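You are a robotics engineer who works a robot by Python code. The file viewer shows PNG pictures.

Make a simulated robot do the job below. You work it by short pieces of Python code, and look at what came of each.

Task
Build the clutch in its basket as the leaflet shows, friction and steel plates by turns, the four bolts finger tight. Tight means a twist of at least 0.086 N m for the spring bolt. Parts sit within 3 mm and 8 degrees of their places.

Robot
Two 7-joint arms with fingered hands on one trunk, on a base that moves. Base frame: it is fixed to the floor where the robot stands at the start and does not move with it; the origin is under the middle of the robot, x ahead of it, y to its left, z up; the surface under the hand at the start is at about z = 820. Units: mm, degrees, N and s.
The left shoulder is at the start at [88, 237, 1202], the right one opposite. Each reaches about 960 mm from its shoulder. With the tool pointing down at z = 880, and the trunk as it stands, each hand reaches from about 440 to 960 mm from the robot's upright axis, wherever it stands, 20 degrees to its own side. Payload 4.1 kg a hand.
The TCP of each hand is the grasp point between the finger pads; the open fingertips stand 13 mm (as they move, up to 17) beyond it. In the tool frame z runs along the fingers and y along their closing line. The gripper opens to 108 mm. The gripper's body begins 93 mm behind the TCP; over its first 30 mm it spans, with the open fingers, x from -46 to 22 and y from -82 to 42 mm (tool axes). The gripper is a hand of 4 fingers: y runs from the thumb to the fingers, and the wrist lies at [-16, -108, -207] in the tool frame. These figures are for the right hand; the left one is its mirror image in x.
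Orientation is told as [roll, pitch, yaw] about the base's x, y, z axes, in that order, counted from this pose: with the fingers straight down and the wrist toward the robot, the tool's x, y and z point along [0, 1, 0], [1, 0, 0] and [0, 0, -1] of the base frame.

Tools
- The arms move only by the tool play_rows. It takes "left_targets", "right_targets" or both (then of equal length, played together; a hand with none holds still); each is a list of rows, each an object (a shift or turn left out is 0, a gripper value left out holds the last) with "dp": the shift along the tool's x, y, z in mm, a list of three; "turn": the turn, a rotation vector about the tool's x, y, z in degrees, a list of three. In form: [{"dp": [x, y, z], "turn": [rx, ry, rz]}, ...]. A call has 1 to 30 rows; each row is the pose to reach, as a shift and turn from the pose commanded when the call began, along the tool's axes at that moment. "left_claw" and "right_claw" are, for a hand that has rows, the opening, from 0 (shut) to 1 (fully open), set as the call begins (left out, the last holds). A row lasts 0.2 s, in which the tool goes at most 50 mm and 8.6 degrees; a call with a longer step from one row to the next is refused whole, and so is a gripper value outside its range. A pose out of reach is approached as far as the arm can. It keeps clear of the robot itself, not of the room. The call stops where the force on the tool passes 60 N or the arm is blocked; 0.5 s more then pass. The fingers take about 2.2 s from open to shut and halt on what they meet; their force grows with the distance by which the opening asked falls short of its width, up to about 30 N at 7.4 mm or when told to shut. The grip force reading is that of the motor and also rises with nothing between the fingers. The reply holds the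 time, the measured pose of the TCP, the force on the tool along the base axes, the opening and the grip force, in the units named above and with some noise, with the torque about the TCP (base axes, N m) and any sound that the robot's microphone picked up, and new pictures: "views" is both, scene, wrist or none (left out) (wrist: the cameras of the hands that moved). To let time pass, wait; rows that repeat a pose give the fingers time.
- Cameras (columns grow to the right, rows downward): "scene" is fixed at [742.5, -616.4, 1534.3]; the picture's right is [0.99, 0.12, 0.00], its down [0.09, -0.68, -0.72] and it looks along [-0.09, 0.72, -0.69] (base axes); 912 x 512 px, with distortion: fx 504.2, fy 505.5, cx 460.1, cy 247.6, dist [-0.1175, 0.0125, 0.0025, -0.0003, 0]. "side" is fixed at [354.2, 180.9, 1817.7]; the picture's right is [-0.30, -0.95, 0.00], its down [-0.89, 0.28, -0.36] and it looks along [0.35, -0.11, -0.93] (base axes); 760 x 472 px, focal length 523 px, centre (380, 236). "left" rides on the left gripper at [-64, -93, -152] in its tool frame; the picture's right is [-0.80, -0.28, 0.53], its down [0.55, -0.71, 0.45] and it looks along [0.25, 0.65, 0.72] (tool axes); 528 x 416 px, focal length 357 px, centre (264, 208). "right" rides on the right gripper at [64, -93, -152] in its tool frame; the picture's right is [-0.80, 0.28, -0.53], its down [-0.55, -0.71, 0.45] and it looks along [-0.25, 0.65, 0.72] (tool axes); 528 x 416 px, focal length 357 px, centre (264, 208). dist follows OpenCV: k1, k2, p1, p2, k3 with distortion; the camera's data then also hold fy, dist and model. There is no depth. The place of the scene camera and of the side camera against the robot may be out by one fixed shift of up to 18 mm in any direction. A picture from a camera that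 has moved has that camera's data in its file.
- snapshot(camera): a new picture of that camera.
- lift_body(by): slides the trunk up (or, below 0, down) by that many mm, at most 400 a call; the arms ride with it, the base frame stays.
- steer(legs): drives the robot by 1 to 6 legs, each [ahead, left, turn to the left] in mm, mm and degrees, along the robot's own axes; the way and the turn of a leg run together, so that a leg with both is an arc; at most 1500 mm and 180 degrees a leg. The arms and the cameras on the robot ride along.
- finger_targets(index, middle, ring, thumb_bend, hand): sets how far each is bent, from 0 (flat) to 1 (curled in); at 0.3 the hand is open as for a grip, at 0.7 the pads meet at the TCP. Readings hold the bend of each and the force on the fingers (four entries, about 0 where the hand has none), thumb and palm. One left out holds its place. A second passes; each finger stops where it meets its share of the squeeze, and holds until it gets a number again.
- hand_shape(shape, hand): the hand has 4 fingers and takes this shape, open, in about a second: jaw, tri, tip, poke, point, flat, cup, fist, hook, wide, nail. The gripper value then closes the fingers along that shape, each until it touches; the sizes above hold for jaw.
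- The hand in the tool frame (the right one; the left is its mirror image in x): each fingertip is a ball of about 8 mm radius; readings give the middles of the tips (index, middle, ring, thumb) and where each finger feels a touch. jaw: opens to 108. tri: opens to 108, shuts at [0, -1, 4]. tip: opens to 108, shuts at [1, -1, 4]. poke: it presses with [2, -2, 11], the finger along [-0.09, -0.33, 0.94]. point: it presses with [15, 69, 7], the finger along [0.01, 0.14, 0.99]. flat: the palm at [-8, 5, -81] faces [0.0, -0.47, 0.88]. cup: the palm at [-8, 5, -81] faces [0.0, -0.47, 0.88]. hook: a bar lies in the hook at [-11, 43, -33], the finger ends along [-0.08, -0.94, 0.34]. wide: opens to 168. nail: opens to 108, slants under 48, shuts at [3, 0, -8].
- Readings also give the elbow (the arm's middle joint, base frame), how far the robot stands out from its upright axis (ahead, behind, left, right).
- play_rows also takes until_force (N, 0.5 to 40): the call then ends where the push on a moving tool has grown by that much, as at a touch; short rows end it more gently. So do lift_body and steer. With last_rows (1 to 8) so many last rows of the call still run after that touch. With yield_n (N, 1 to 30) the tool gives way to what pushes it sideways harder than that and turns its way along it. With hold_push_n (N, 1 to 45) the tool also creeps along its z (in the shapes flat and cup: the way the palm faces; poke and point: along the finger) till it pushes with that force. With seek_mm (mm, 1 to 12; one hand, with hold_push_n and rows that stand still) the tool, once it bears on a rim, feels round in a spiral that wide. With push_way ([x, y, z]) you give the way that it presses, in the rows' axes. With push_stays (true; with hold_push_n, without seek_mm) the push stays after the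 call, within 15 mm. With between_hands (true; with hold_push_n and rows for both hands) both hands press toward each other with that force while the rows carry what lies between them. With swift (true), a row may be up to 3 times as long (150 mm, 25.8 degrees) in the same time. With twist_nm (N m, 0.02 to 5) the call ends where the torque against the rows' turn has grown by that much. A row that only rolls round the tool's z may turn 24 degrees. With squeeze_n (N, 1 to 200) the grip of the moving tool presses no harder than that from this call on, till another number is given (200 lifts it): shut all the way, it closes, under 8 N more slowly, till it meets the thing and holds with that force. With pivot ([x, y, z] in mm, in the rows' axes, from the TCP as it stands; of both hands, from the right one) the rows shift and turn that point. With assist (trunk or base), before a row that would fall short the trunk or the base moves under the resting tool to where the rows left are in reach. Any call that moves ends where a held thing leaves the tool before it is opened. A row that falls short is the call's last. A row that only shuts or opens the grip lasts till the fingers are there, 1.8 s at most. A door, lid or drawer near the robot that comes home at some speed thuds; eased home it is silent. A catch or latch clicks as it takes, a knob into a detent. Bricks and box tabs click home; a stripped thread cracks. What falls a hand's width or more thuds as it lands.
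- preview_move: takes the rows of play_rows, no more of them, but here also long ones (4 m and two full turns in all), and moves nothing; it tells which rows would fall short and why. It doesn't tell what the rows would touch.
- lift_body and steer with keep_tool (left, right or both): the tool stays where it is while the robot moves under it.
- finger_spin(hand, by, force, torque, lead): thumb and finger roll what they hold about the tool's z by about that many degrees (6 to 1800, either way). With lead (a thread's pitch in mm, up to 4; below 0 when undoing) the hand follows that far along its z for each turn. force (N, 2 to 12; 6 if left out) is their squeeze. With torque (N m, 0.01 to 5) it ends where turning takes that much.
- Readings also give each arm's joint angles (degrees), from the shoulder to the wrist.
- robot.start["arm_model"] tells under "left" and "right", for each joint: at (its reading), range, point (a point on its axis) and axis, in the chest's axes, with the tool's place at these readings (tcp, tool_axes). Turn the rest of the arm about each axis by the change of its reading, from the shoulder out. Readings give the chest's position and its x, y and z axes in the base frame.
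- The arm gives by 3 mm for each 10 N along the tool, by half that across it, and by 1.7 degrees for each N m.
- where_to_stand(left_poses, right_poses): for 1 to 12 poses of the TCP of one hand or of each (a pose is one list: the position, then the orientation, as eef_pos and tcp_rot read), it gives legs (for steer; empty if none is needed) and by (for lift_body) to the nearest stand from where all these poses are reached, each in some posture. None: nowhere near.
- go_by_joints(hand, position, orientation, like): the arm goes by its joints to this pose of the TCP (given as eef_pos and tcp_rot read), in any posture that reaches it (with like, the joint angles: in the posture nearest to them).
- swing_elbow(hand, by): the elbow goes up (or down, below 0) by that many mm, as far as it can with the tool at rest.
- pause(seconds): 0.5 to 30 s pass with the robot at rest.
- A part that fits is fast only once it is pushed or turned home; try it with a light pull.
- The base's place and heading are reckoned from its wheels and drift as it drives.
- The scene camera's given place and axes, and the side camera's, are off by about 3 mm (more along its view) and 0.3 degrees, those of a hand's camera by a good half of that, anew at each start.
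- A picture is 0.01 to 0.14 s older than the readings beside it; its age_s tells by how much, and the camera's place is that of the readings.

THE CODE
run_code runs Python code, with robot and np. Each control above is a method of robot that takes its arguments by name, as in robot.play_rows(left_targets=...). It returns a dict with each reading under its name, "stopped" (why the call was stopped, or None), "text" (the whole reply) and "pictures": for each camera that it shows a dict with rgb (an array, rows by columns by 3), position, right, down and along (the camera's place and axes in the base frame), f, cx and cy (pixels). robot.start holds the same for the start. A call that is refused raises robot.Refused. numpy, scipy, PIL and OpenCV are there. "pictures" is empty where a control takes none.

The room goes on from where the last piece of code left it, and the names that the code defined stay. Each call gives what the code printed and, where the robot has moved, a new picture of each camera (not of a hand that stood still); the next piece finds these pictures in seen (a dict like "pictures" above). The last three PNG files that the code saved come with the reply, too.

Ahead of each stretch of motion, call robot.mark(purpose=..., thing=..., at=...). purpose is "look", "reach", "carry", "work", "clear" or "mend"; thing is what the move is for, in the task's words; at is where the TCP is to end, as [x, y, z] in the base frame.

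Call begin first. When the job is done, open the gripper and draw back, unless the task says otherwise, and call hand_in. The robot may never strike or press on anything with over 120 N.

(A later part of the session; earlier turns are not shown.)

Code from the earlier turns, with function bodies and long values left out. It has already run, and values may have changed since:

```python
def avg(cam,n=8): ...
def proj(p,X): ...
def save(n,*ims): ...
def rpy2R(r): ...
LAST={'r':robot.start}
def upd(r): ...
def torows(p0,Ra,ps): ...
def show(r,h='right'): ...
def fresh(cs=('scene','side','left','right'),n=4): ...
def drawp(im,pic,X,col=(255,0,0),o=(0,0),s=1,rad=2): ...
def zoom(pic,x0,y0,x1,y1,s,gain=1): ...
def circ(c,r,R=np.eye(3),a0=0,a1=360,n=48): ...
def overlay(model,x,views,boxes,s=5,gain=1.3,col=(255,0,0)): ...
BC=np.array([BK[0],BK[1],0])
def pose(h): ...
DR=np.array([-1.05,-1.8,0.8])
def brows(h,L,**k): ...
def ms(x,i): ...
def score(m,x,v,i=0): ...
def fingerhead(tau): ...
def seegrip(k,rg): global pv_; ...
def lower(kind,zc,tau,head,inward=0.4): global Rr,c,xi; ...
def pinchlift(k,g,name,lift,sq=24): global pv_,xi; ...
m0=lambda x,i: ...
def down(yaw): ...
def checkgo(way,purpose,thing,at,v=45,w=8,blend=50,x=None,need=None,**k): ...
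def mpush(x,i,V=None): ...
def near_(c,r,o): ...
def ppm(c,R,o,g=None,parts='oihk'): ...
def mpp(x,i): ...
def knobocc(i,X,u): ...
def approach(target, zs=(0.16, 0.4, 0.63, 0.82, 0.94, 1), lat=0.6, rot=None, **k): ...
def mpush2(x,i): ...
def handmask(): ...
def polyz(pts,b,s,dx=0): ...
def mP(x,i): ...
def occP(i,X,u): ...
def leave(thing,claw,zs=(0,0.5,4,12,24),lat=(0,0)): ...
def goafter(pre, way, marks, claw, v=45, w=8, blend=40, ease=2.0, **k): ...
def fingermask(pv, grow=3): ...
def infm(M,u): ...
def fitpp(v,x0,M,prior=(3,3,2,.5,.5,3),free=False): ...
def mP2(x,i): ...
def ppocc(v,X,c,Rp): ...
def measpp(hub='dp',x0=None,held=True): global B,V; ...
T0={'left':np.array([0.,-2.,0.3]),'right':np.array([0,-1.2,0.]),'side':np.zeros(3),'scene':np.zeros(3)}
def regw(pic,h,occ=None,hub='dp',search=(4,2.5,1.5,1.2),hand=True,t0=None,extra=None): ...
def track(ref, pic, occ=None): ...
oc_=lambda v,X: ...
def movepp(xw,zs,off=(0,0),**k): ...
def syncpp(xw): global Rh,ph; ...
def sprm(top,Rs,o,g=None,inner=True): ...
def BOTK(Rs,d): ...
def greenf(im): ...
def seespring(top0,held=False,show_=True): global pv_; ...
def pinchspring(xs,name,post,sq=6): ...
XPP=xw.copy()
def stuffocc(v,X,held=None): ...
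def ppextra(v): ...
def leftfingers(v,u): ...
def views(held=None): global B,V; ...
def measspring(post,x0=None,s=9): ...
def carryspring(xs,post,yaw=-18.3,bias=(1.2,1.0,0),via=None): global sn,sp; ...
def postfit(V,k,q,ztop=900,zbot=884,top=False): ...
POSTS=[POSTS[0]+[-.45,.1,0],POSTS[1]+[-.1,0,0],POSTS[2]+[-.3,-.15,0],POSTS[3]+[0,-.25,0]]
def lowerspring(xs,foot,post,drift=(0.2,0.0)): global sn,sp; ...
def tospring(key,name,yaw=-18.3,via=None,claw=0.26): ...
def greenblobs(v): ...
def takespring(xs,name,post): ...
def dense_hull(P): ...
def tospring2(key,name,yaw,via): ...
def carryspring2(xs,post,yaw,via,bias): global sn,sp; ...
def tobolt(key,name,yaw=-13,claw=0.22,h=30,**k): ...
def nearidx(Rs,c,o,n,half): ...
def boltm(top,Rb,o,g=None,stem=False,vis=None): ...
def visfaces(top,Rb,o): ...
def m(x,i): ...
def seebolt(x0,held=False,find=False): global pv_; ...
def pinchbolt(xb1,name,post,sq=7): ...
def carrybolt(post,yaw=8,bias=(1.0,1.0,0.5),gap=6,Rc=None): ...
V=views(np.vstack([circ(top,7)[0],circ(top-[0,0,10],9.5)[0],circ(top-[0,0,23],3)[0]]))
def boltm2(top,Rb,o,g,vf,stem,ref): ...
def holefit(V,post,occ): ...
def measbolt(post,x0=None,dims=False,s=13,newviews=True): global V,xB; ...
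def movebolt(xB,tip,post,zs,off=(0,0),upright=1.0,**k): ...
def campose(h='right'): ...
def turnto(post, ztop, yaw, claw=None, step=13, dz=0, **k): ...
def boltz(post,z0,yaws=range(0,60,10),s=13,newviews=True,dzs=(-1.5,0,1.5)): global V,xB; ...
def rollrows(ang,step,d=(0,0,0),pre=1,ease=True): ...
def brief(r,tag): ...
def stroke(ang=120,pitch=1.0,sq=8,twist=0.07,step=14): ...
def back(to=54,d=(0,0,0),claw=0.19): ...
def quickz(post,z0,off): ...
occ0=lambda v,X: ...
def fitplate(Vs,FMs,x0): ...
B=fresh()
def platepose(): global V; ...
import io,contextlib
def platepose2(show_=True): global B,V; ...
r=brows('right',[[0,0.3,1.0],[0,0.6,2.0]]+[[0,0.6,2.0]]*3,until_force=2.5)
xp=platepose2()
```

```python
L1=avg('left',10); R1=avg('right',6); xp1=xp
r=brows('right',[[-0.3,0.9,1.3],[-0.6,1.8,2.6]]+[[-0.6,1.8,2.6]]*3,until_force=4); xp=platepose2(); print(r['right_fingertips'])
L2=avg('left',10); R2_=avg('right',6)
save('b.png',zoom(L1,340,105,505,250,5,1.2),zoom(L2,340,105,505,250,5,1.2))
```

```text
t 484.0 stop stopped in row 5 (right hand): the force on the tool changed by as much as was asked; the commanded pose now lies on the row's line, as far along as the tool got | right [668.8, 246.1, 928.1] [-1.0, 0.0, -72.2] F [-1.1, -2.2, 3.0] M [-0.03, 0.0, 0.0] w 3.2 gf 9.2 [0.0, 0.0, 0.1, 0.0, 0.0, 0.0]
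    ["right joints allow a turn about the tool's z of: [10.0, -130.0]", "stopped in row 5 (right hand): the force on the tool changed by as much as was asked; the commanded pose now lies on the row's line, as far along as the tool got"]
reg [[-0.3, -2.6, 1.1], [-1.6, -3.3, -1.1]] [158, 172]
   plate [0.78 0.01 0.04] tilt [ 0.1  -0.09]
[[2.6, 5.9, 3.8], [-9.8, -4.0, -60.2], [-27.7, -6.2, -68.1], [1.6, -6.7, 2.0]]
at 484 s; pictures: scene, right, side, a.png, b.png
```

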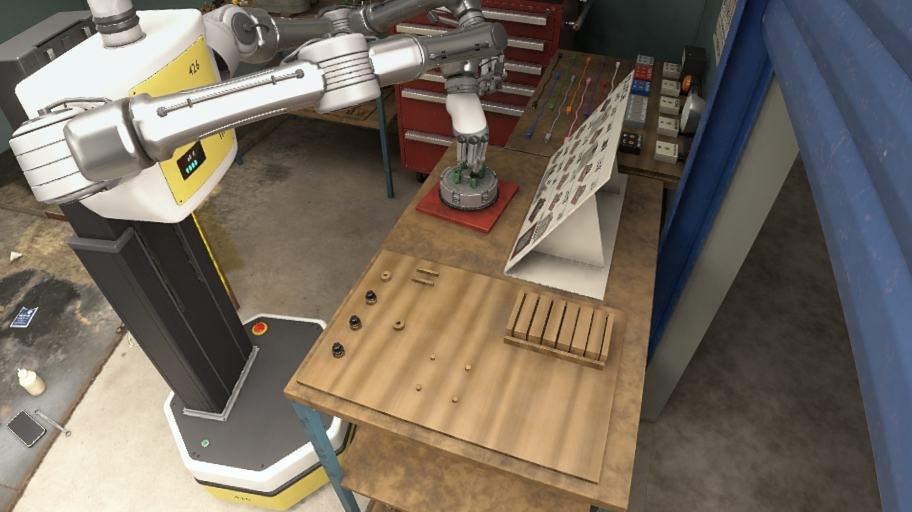

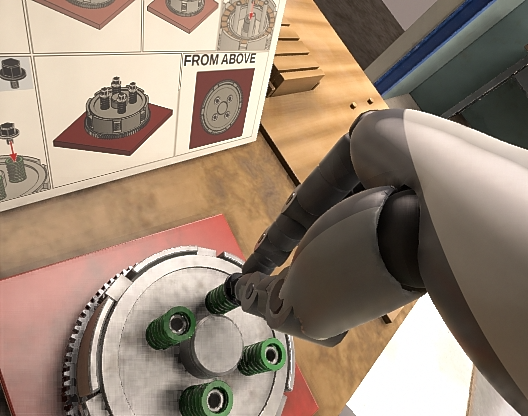

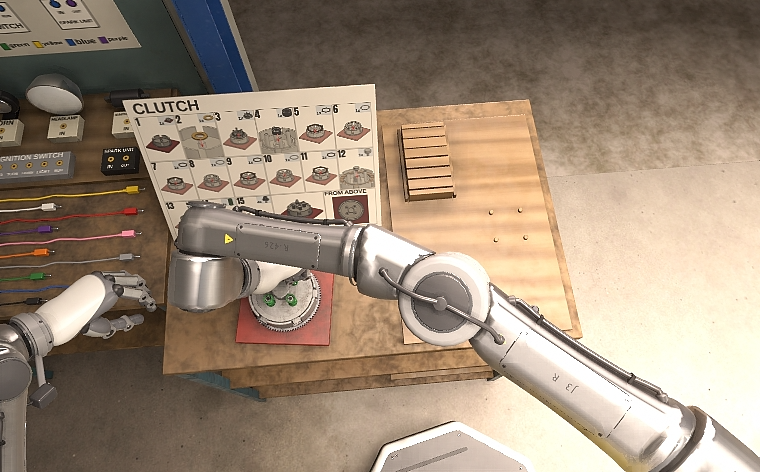

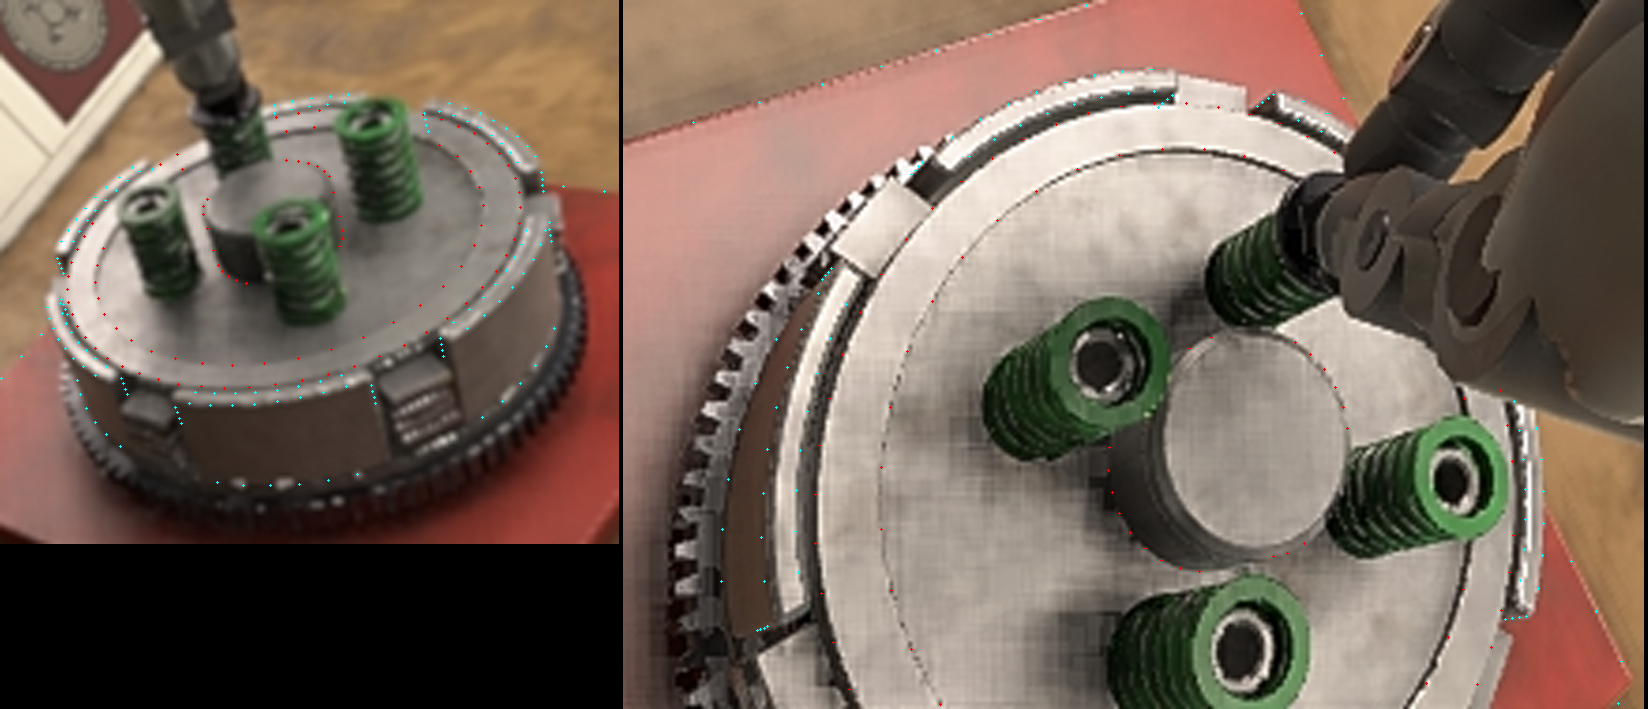

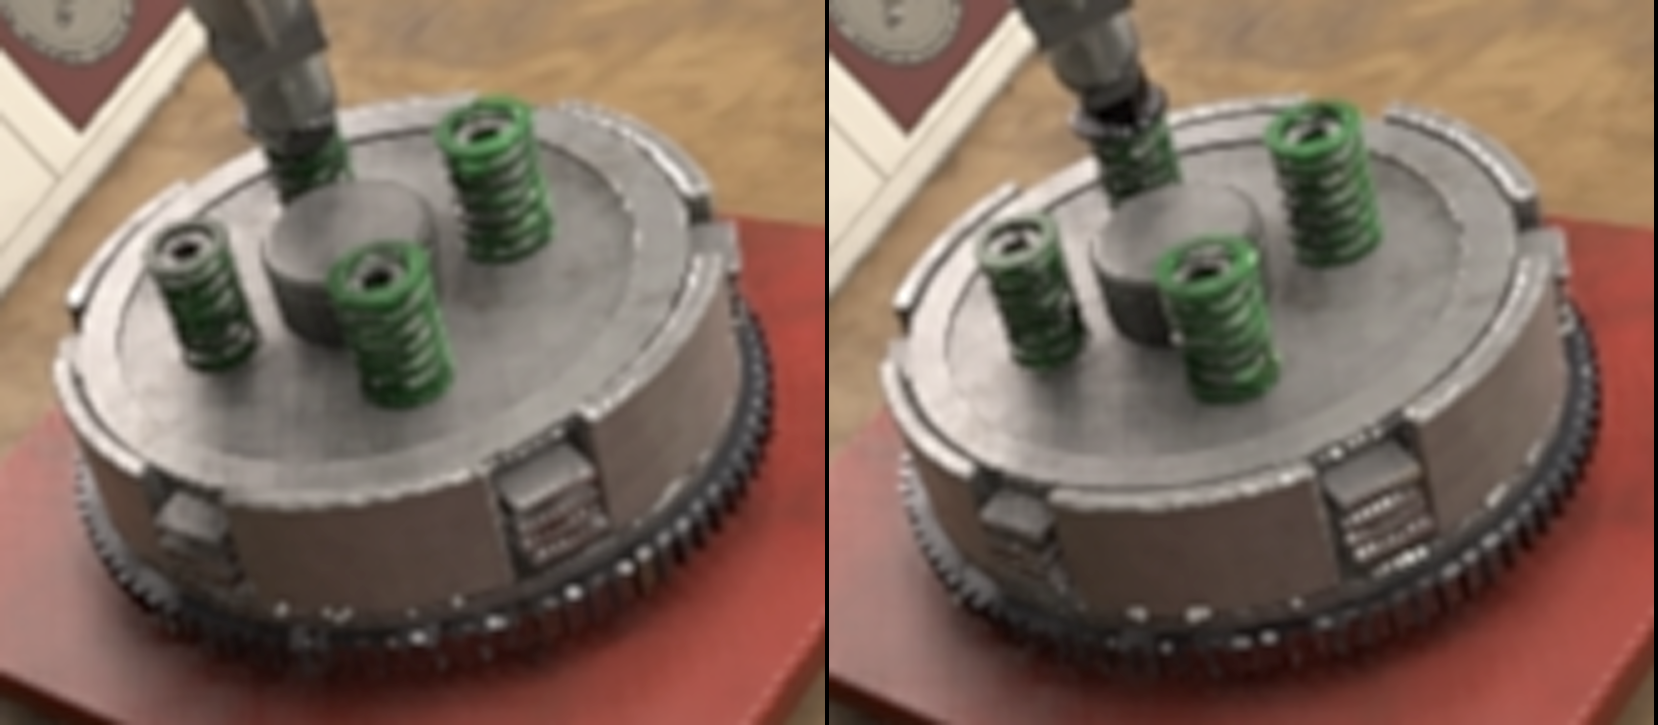

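```python
p,R=pose('right'); top=np.array([668.6,243.8,915.7]); sh=DR-np.array([-1.7,-2.6,-1.0]); Rg=down(-73)
pe=top+sh-Rg@[0.8,-0.8,0.2]; print(p,pe)
robot.mark(purpose='mend',thing='spring bolt 1 (undo it to reach the hub nut)',at=pe.round(1).tolist())
L=[(p+[0,0,1],R),(p+[0,0,1],R)]+[(p+(pe-p)*[min(1,f*2),min(1,f*2),f],Rg) for f in (.15,.5,.85,1)]
r=upd(robot.play_rows(right_targets=torows(p,R,L),right_claw=0.2)); show(r)
x,t=quickz(POSTS[0],915.6,[1.2,-0.3])
```

```text
[668.66234451 245.7775902  928.02084172] [668.71885356 243.60105883 917.7       ]
t 485.6 stop None | right [668.1, 244.3, 916.7] [0.0, 0.0, -73.1] F [-0.1, -0.7, -0.2] M [0.02, 0.01, -0.01] w 21.1 gf 0.1 [0.0, 0.1, 0.0, 0.0, 0.0, 0.0]
    ["right joints allow a turn about the tool's z of: [10.0, -130.0]"]
   bolt top 916.49 yaw 14 off [ 1. -0.] in tool [ 1.  -0.1 -1.5]
at 486 s; pictures: scene, right, side, a.png
```

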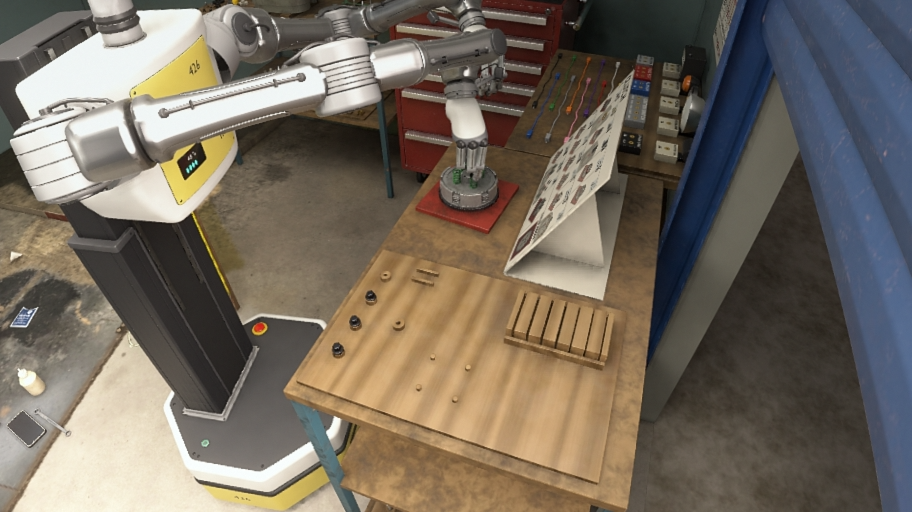

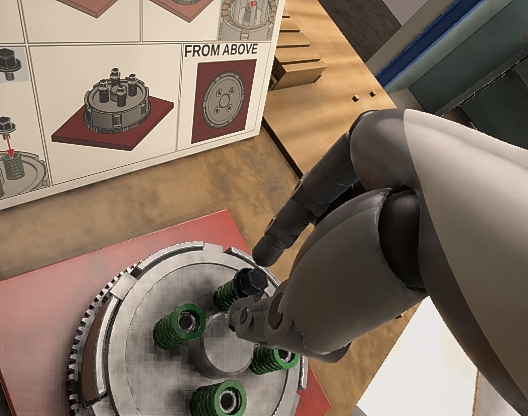

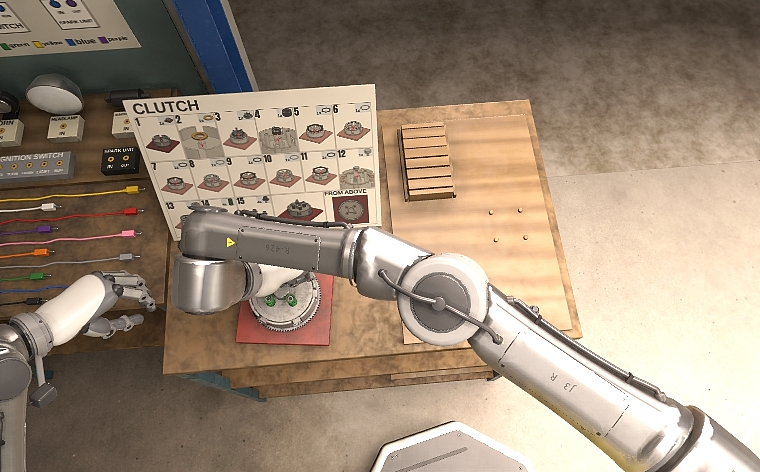

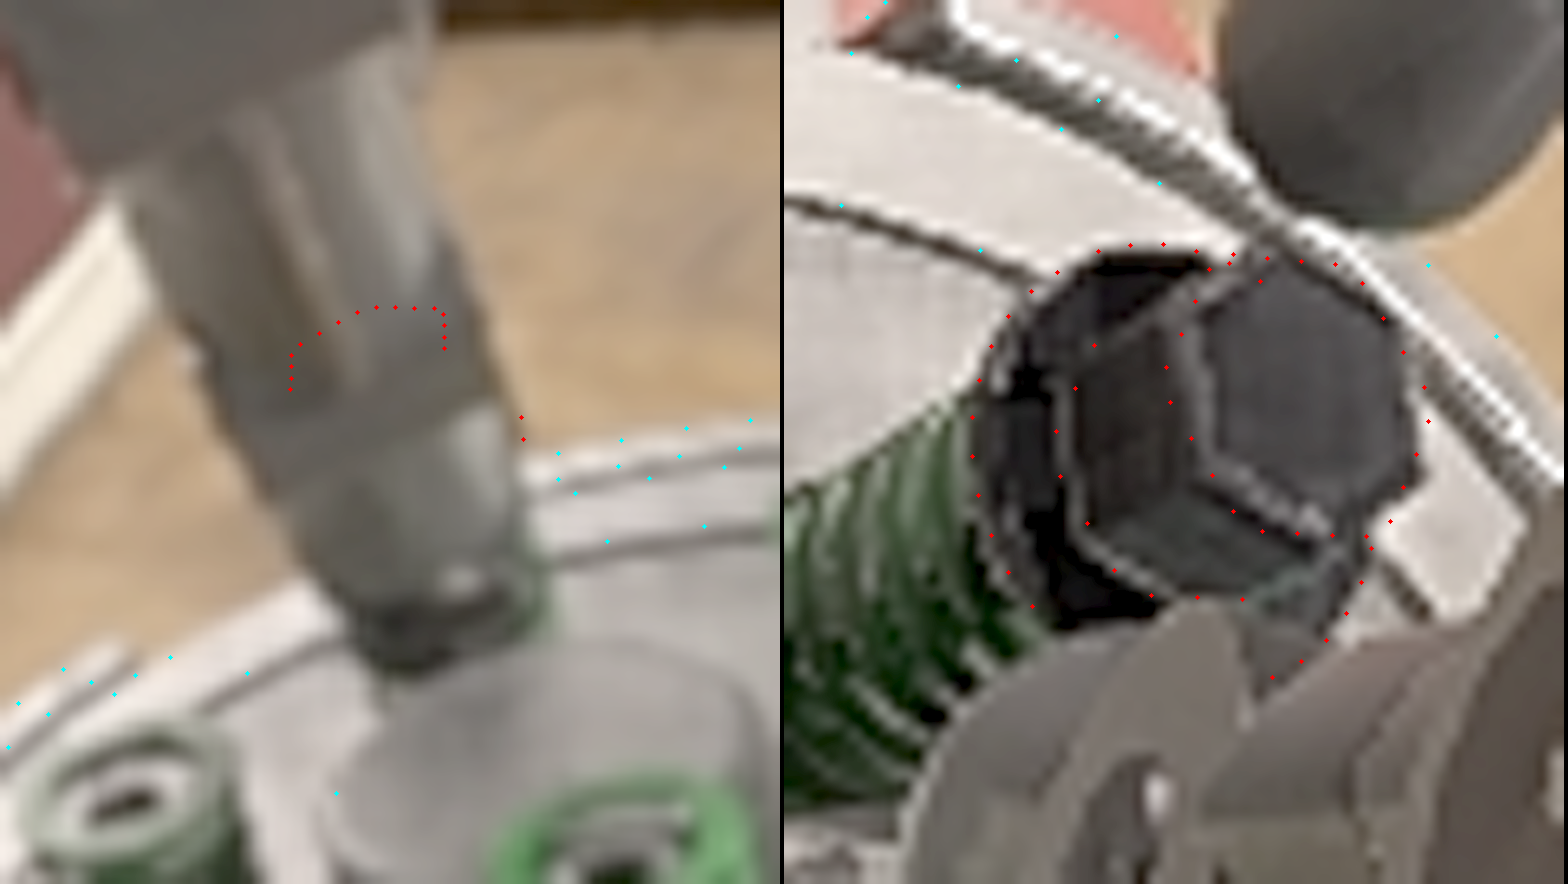

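```python
def fm(r,tag=''):
    R=rpy2R(r['right_tcp_rot']); F=np.array(r['right_contact_force'])
    print(tag,'t',r['t'],(r['stopped'] or '')[:50],r['right_eef_pos'],'yaw',r['right_tcp_rot'][2],'F',F,'Ft',(R.T@F).round(1),'M',r['right_moment'],'w',r['right_grip_width'],'ff',r['right_finger forces'][0],r['right_finger forces'][4],r['right_fingertips'][0],r['right_fingertips'][3],[l for l in r['text'].split('\n') if 'sound' in l or 'heard' in l or 'short' in l])
Z={'dp':[0,0,0],'turn':[0,0,0]}
r=upd(robot.play_rows(right_targets=[Z]*4,right_claw=0.0,squeeze_n=14)); fm(r,'pinch')
for k in range(3):
    rows=rollrows(-7,7,pre=0,ease=False)*4
    r=upd(robot.play_rows(right_targets=rows)); fm(r,'undo')
    if np.linalg.norm(r['right_contact_force'][:2])>5: break
```

```text
pinch t 487.5  [669.1, 243.4, 918.2] yaw -73.1 F [-0.8  0.3  1.4] Ft [-0.7 -0.5 -1.4] M [-0.04, 0.0, -0.04] w 8.1 ff 9.1 8.8 [2.0, 10.6, 4.4] [-0.4, -11.3, 2.9] []
undo t 488.8  [669.6, 243.0, 917.9] yaw -66.1 F [-0.6  0.2  2.1] Ft [-0.5 -0.4 -2.1] M [-0.01, 0.0, -0.04] w 8.1 ff 15.2 14.2 [1.7, 11.2, 4.2] [1.1, -12.8, 3.4] []
undo t 490.1  [668.7, 242.7, 918.2] yaw -59.2 F [ 1.2 -0.4  3.6] Ft [ 0.8  1.  -3.6] M [-0.09, -0.03, -0.08] w 8.1 ff 16.4 14.7 [1.7, 11.2, 4.2] [0.7, -10.5, 2.8] []
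undo t 491.5  [668.8, 242.6, 918.2] yaw -52.1 F [1.1 0.7 4.3] Ft [ 1.3  0.1 -4.3] M [-0.03, -0.05, -0.07] w 8.1 ff 16.5 14.4 [1.7, 11.2, 4.2] [0.7, -10.5, 2.8] []
at 491 s; pictures: scene, right, side
```

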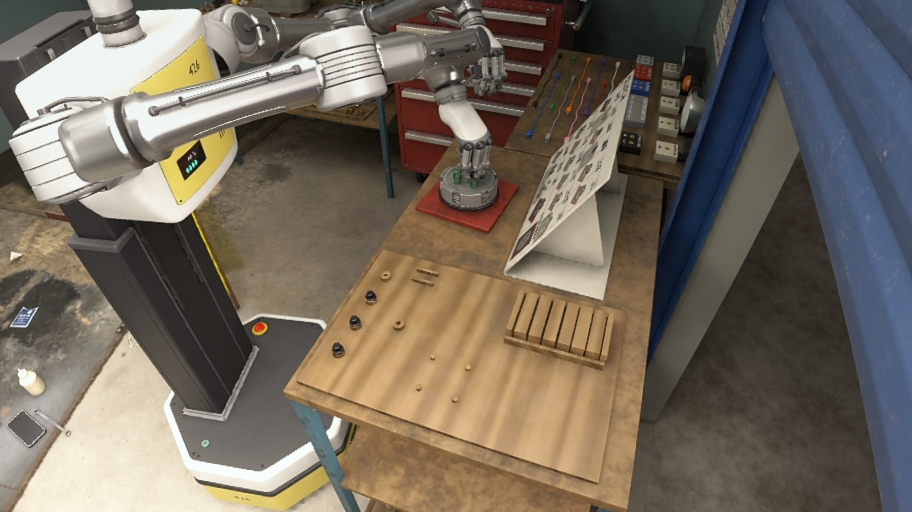

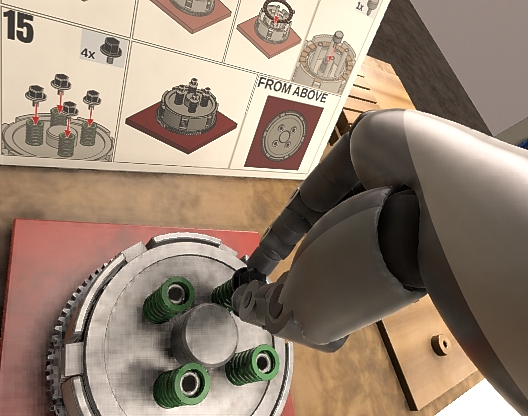

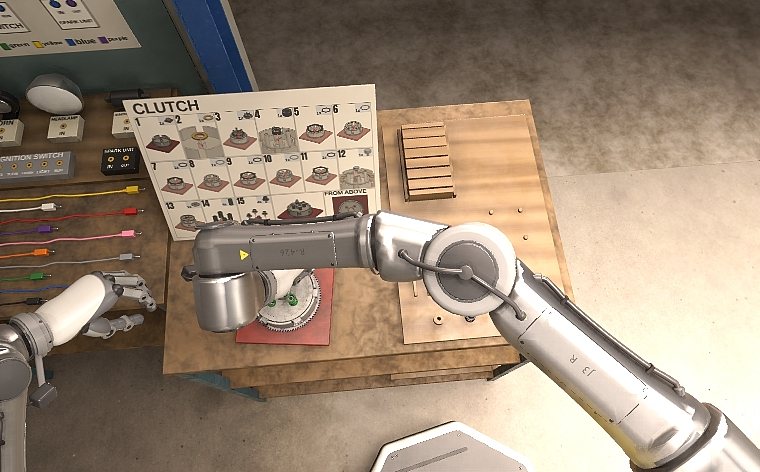

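```python
print(r['text'])
pv=avg('right',6); pl=avg('left',6)
save('a.png',zoom(pv,205,235,295,325,9,1.8),zoom(pl,340,105,505,250,5,1.2))
```

```text
t: 491.5
left_eef_pos: [660.0, 483.5, 982.1]
left_tcp_rot: [-10.0, -14.1, -48.5]
left_contact_force: [0.6, -0.1, 0.1]
left_mean force: [0.06, 0.0, -0.12]
left_moment: [-0.01, -0.03, -0.02]
left_grip_width: 9.8
left_finger_force: 0.0
left_shape: jaw
left_bend: [0.66, 0.66, 0.66, 0.66]
left_finger forces: [0.1, 0.1, 0.0, 0.0, 0.0, 0.1]
left_fingertips: [[-8.7, 12.3, 4.4], [10.0, 12.6, 5.1], [27.0, 14.7, -0.3], [0.2, -14.0, 2.3]]
left_joint angles: [20.3, 68.1, 1.9, 102.5, 105.8, -73.6, -25.4]
left_elbow: [267.7, 646.9, 1054.0]
right_eef_pos: [668.8, 242.6, 918.2]
right_tcp_rot: [-0.2, 0.1, -52.1]
right_contact_force: [1.1, 0.7, 4.3]
right_mean force: [0.85, 0.39, 3.17]
right_moment: [-0.03, -0.05, -0.07]
right_grip_width: 8.1
right_finger_force: 14.0
right_shape: tip
right_bend: [0.67, 1.0, 1.0, 0.67]
right_finger forces: [16.5, 0.0, 0.0, 0.0, 14.4, 0.0]
right_fingertips: [[1.7, 11.2, 4.2], [-8.9, -1.7, -63.2], [-27.3, -3.8, -71.4], [0.7, -10.5, 2.8]]
right_touch: [[0.3, 7.1, 4.4], -, -, [0.2, -6.3, 3.1]]
right_joint angles: [105.8, -3.4, -96.0, 50.3, -96.3, 95.2, -55.5]
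right_elbow: [501.3, 11.7, 1232.9]
right joints allow a turn about the tool's z of: [30.0, -110.0]
trunk travel left (down, up): [-677.0, 263.0]
robot x, y, heading: [77.1, 59.9, 0.1]
stands out: [648.0, 289.0, 667.0, 318.0]
chest position: [80.5, 64.1, 1169.2]
chest axes: [[1.0, 0.001, -0.0037], [-0.001, 1.0, -0.0031], [0.0037, 0.0031, 1.0]]
at 491 s; pictures: a.png
```

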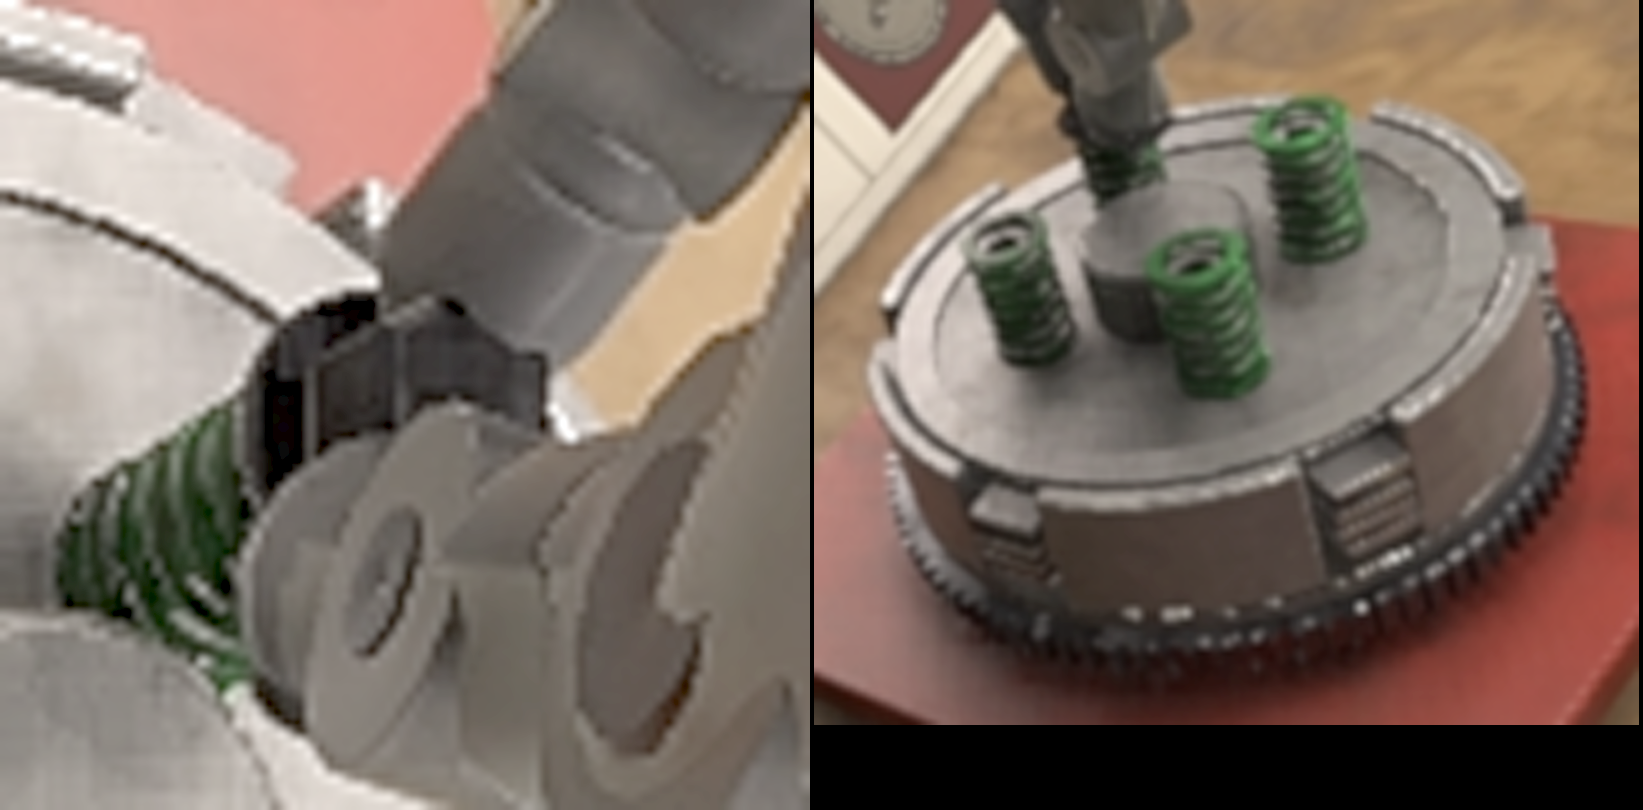

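```python
s=robot.snapshot(camera='right'); print([k for k in s.keys()]); print(s['text'][:600])
def fm(r,tag=''):
    R=rpy2R(r['right_tcp_rot']); F=np.array(r.get('right_mean force',r['right_contact_force']))
    print(tag,'t',r['t'],(r['stopped'] or '')[:50],r['right_eef_pos'],'yaw',r['right_tcp_rot'][2],'F'+('m' if 'right_mean force' in r else ''),F.round(1),'Ft',(R.T@F).round(1),'M',r['right_moment'],'w',r['right_grip_width'],'ff',r['right_finger forces'][0],r['right_finger forces'][4],r['right_touch'][0] if 'right_touch' in r else '',[l for l in r['text'].split('\n') if 'sound' in l or 'heard' in l or 'short' in l])
    return F
for k in range(3):
    rows=rollrows(-33,11,d=(0,0,-0.8*33/360),pre=0,ease=False); rows+=[rows[-1]]*3
    r=upd(robot.play_rows(right_targets=rows)); F=fm(r,'undo')
    if np.linalg.norm(F[:2])>5: break
```

```text
['stopped', 'text', 'taken', 'pictures']
taken
undo t 493.2  [669.2, 242.8, 918.5] yaw -19.0 Fm [ 1.9 -0.5  3.8] Ft [ 0.2  2.  -3.8] M [-0.01, -0.07, -0.05] w 8.1 ff 17.7 12.8 [0.7, 6.5, 5.0] []
undo t 494.9  [670.2, 243.7, 917.3] yaw 14.1 Fm [ 0.7 -0.3  3.6] Ft [-0.5  0.7 -3.6] M [0.01, -0.01, -0.02] w 7.6 ff 17.0 14.0 [0.9, 7.0, 4.9] []
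undo t 496.7  [670.6, 244.7, 919.0] yaw 47.0 Fm [ 0.4 -0.8  4. ] Ft [-0.8 -0.4 -4. ] M [0.02, -0.03, -0.04] w 8.3 ff 15.7 13.1 [0.5, 7.7, 5.2] []
at 497 s; pictures: scene, right, side
```

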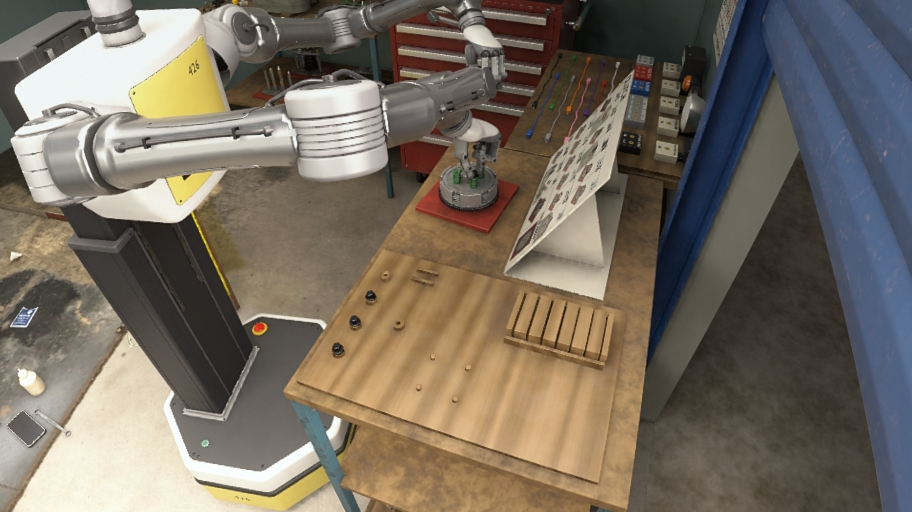

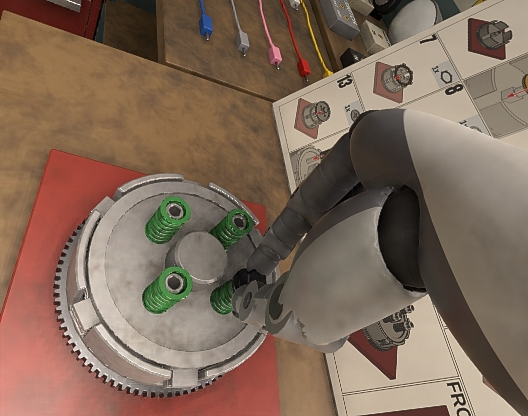

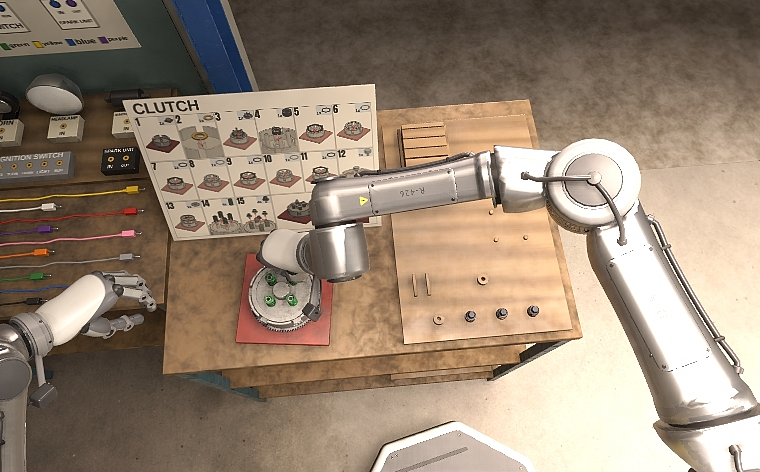

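```python
print([l for l in r['text'].split('\n') if 'allow' in l or 'joint angles' in l])
for a in (30,60,90):
    print(a,robot.preview_move(right_targets=rollrows(-a,15,pre=0))['text'].split('\n')[0])
print([(j['at'],j['range']) for j in robot.start['arm_model']['right']['joints']] if 'joints' in robot.start['arm_model']['right'] else robot.start['arm_model']['right'])
```

```text
['left_joint angles: [20.1, 68.0, 2.0, 102.4, 105.9, -73.6, -25.6]', 'right_joint angles: [97.7, 21.7, -92.1, 79.8, -102.5, 42.0, -138.6]', "right joints allow a turn about the tool's z of: [130.0, -10.0]"]
30 right hand would fall short: row 2, 3 (row 2: joint 7 at its end (1 is at the shoulder); short by 0.0 mm and 6.0 degrees; another posture of the arm reaches the last pose; with assist the robot looks for a place from which the rows are in reach)
60 right hand would fall short: row 2, 3, 4, 5 (row 2: joint 7 at its end (1 is at the shoulder); short by 0.0 mm and 6.0 degrees; another posture of the arm reaches the last pose; with assist the robot looks for a place from which the rows are in reach)
90 right hand would fall short: row 2, 3, 4, 5, 6, 7 (row 2: joint 7 at its end (1 is at the shoulder); short by 0.0 mm and 6.0 degrees; another posture of the arm reaches the last pose; with assist the robot looks for a place from which the rows are in reach)
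{'at': [69.72, 65.25, -38.93, 98.23, -112.93, 87.74, -137.56], 'range': [[-66.0, 170.0], [-23.0, 147.0], [-147.0, 147.0], [2.0, 144.0], [-164.0, 164.0], [-115.0, 115.0], [-172.0, 172.0]], 'point': [[65.0, -165.8, 0.6], [85.4, -235.2, 14.2], [157.4, -324.7, 14.3], [347.7, -515.6, 27.9], [434.8, -466.0, 73.8], [536.6, -266.5, 140.7], [570.1, -266.5, 97.0]], 'axis': [[-0.0012, -0.9554, 0.2954], [-0.3429, -0.2771, -0.8976], [0.627, -0.7791, 0.001], [-0.3287, -0.2634, 0.907], [0.6093, 0.6746, 0.4168], [-0.5365, 0.7377, -0.4098], [0.6075, 0.0005, -0.7943]], 'slides': [False, False, False, False, False, False, False], 'tcp': [646.3, -250.2, -65.5], 'tool_axes': [[-0.0006, 1.0, 0.0002], [1.0, 0.0006, 0.0071], [0.0071, 0.0002, -1.0]]}
at 497 s; pictures: scene, side
```

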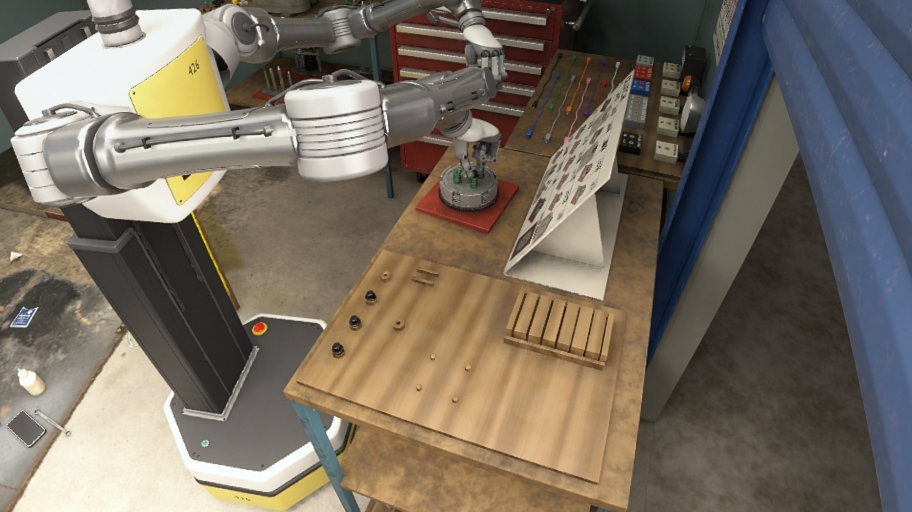

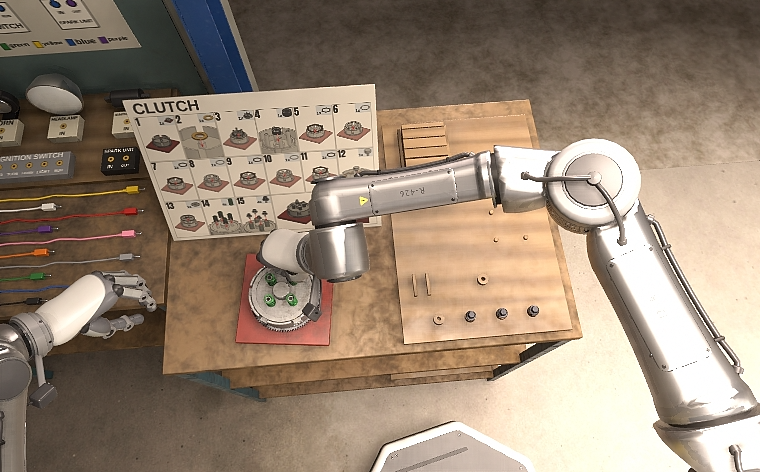

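```python
def swing(ang,d=(0,0,0),claw=0.19,step=22,tag='back',**k):
    r=upd(robot.play_rows(right_targets=rollrows(ang,step,d=d,pre=1),right_claw=claw,**k)); return fm(r,tag)
def turn(ang,sq=10,step=18,pitch=0.8,d=(0,0),still=0,tag='turn',**k):
    rows=rollrows(ang,step,d=(d[0],d[1],pitch*ang/360),pre=1); rows+=[rows[-1]]*still
    r=upd(robot.play_rows(right_targets=rows,right_claw=0.0,squeeze_n=sq,**k)); return fm(r,tag)
NU=1
for k in range(4):
    F=swing(120); 
    if np.linalg.norm(F)>3.5: break
    F=turn(-120,twist_nm=0.12); NU+=1
    if np.linalg.norm(F[:2])>4.5 or LAST['r']['stopped']: break
print(NU)
x,t=quickz(POSTS[0],915.6+NU*.267,[1.2,-0.3])
```

```text
back t 499.6  [668.7, 245.1, 917.4] yaw -73.1 F [-0.2  0.1 -1.1] Ft [-0.2 -0.2  1.1] M [-0.01, 0.0, 0.01] w 22.0 ff 0.0 0.0  []
turn t 502.5  [668.2, 242.9, 918.7] yaw 47.1 F [ 1.9 -1.2  2.9] Ft [-2.2  0.4 -2.9] M [-0.01, -0.05, -0.01] w 8.5 ff 11.4 9.6 [0.8, 7.9, 5.7] []
back t 505.6  [669.0, 242.8, 916.7] yaw -73.0 F [-0.2 -0.2  0.5] Ft [-0.3  0.1 -0.5] M [0.0, 0.03, 0.01] w 21.3 ff 0.1 0.0  []
turn t 508.3  [670.3, 244.6, 919.5] yaw 47.5 F [ 0.6 -0.4  2.6] Ft [-0.7  0.1 -2.6] M [0.02, -0.02, -0.03] w 8.6 ff 12.0 9.5 [0.8, 7.8, 6.0] []
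back t 511.3  [668.0, 244.7, 917.7] yaw -73.2 F [ 0.1 -0.1 -1. ] Ft [0.1 0.1 1. ] M [0.0, -0.02, -0.02] w 21.5 ff 0.1 0.1  []
turn t 514.2  [671.1, 243.8, 918.6] yaw 47.2 F [-0.2 -2.6  1.8] Ft [-1.6 -2.  -1.8] M [-0.03, -0.04, -0.01] w 9.6 ff 8.5 10.0 [1.2, 6.7, 5.6] []
back t 517.1  [667.8, 244.3, 917.5] yaw -73.1 F [ 0.3 -0.5 -0.2] Ft [0.1 0.6 0.2] M [0.01, -0.06, -0.01] w 21.1 ff 0.1 0.1  []
turn t 520.0  [670.6, 244.1, 919.4] yaw 47.3 F [ 2.1 -2.8  2. ] Ft [-3.5 -0.6 -2. ] M [-0.01, -0.06, 0.0] w 10.3 ff 9.3 8.9 [1.6, 7.3, 5.4] []
5
   bolt top 918.74 yaw 42 off [1.3 0.5] in tool [ 1.2 -1.2 -1.4]
at 520 s; pictures: scene, side, a.png
```

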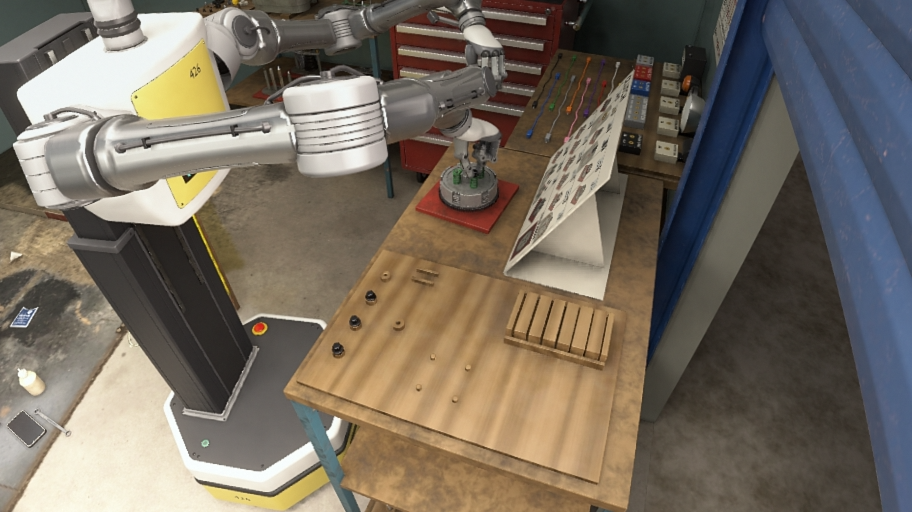

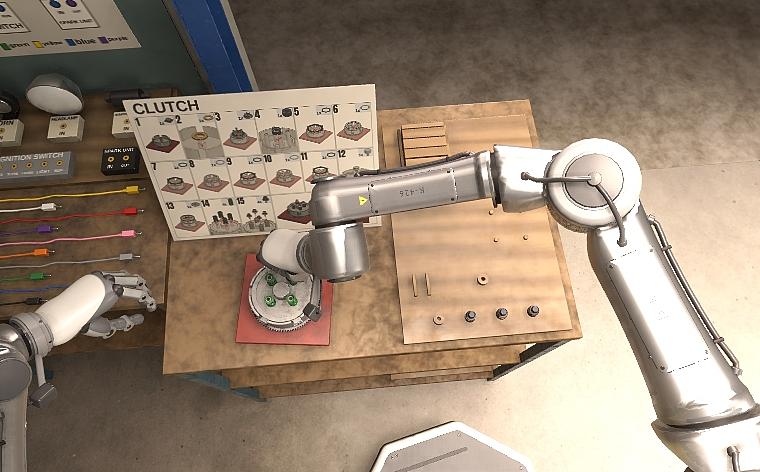

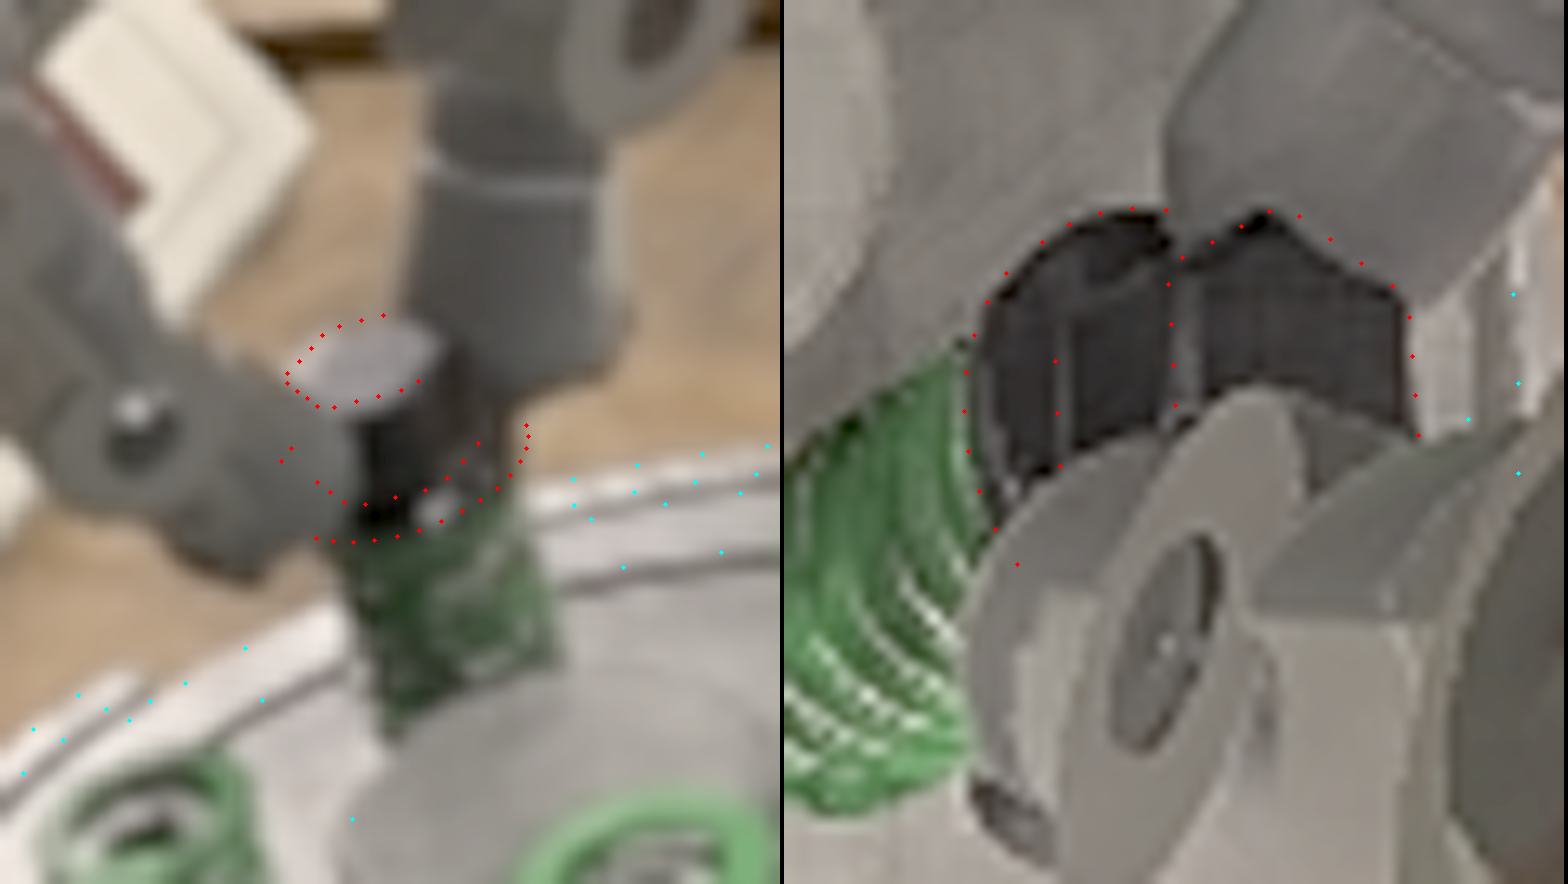

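```python
def yturn(ang,sq=10,step=18,still=2,tag='yturn',yn=1,**k):
    N=int(np.ceil(abs(ang)/step))+1; w=np.ones(N); w[0]=w[-1]=.5; f=np.cumsum(w)/w.sum()
    rows=[Z]+[{'dp':[0,0,0],'turn':[0,0,round(float(ang*a),3)]} for a in f]; rows+=[rows[-1]]*still
    r=upd(robot.play_rows(right_targets=rows,right_claw=0.0,squeeze_n=sq,yield_n=yn,pivot=[0.7,-0.7,0],**k)); return fm(r,tag)
F=swing(120,d=(0,0,-0.6)); F=yturn(-120); NU+=1
print(LAST['r']['text'][-900:])
x,t=quickz(POSTS[0],918.9,[1.2,0.3])
```

```text
back t 522.9  [670.2, 243.4, 919.4] yaw -73.0 F [0.2 0.7 0.2] Ft [ 0.4 -0.6 -0.2] M [-0.05, -0.03, -0.01] w 18.7 ff 0.0 0.1  []
yturn t 526.0  [670.5, 243.9, 920.4] yaw 47.2 Fm [-0.5  0.2 -0.2] Ft [ 0.5 -0.2  0.2] M [0.01, 0.0, -0.05] w 6.4 ff 10.4 9.6 [1.1, 5.1, 5.5] []
ight_eef_pos: [670.5, 243.9, 920.4]
right_tcp_rot: [-1.6, -0.3, 47.2]
right_contact_force: [0.5, 0.0, 0.1]
right_mean force: [-0.54, 0.18, -0.21]
right_moment: [0.01, 0.0, -0.05]
right_grip_width: 6.4
right_finger_force: 10.4
right_shape: tip
right_bend: [0.68, 1.0, 1.0, 0.66]
right_finger forces: [10.4, 0.0, 0.1, 0.0, 9.6, 0.0]
right_fingertips: [[1.3, 8.3, 4.9], [-9.1, -2.1, -63.2], [-26.9, -4.7, -71.3], [0.0, -12.5, 3.1]]
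right_touch: [[1.1, 5.1, 5.5], -, -, [-0.2, -6.0, 3.2]]
right_joint angles: [100.7, 21.8, -94.6, 80.7, -101.9, 41.0, -136.9]
right_elbow: [546.9, -148.7, 1253.1]
right joints allow a turn about the tool's z of: [130.0, -10.0]
trunk travel left (down, up): [-670.0, 270.0]
robot x, y, heading: [77.1, 59.9, 0.1]
stands out: [653.0, 289.0, 667.0, 304.0]
chest position: [80.4, 63.6, 1163.1]
chest axes: [[1.0, 0.001, -0.0041], [-0.001, 1.0, -0.0024], [0.0041, 0.0024, 1.0]]
   bolt top 918.38 yaw 36 off [ 0.7 -0. ] in tool [ 2.  -1.7  0. ]
at 526 s; pictures: scene, right, side, a.png
```

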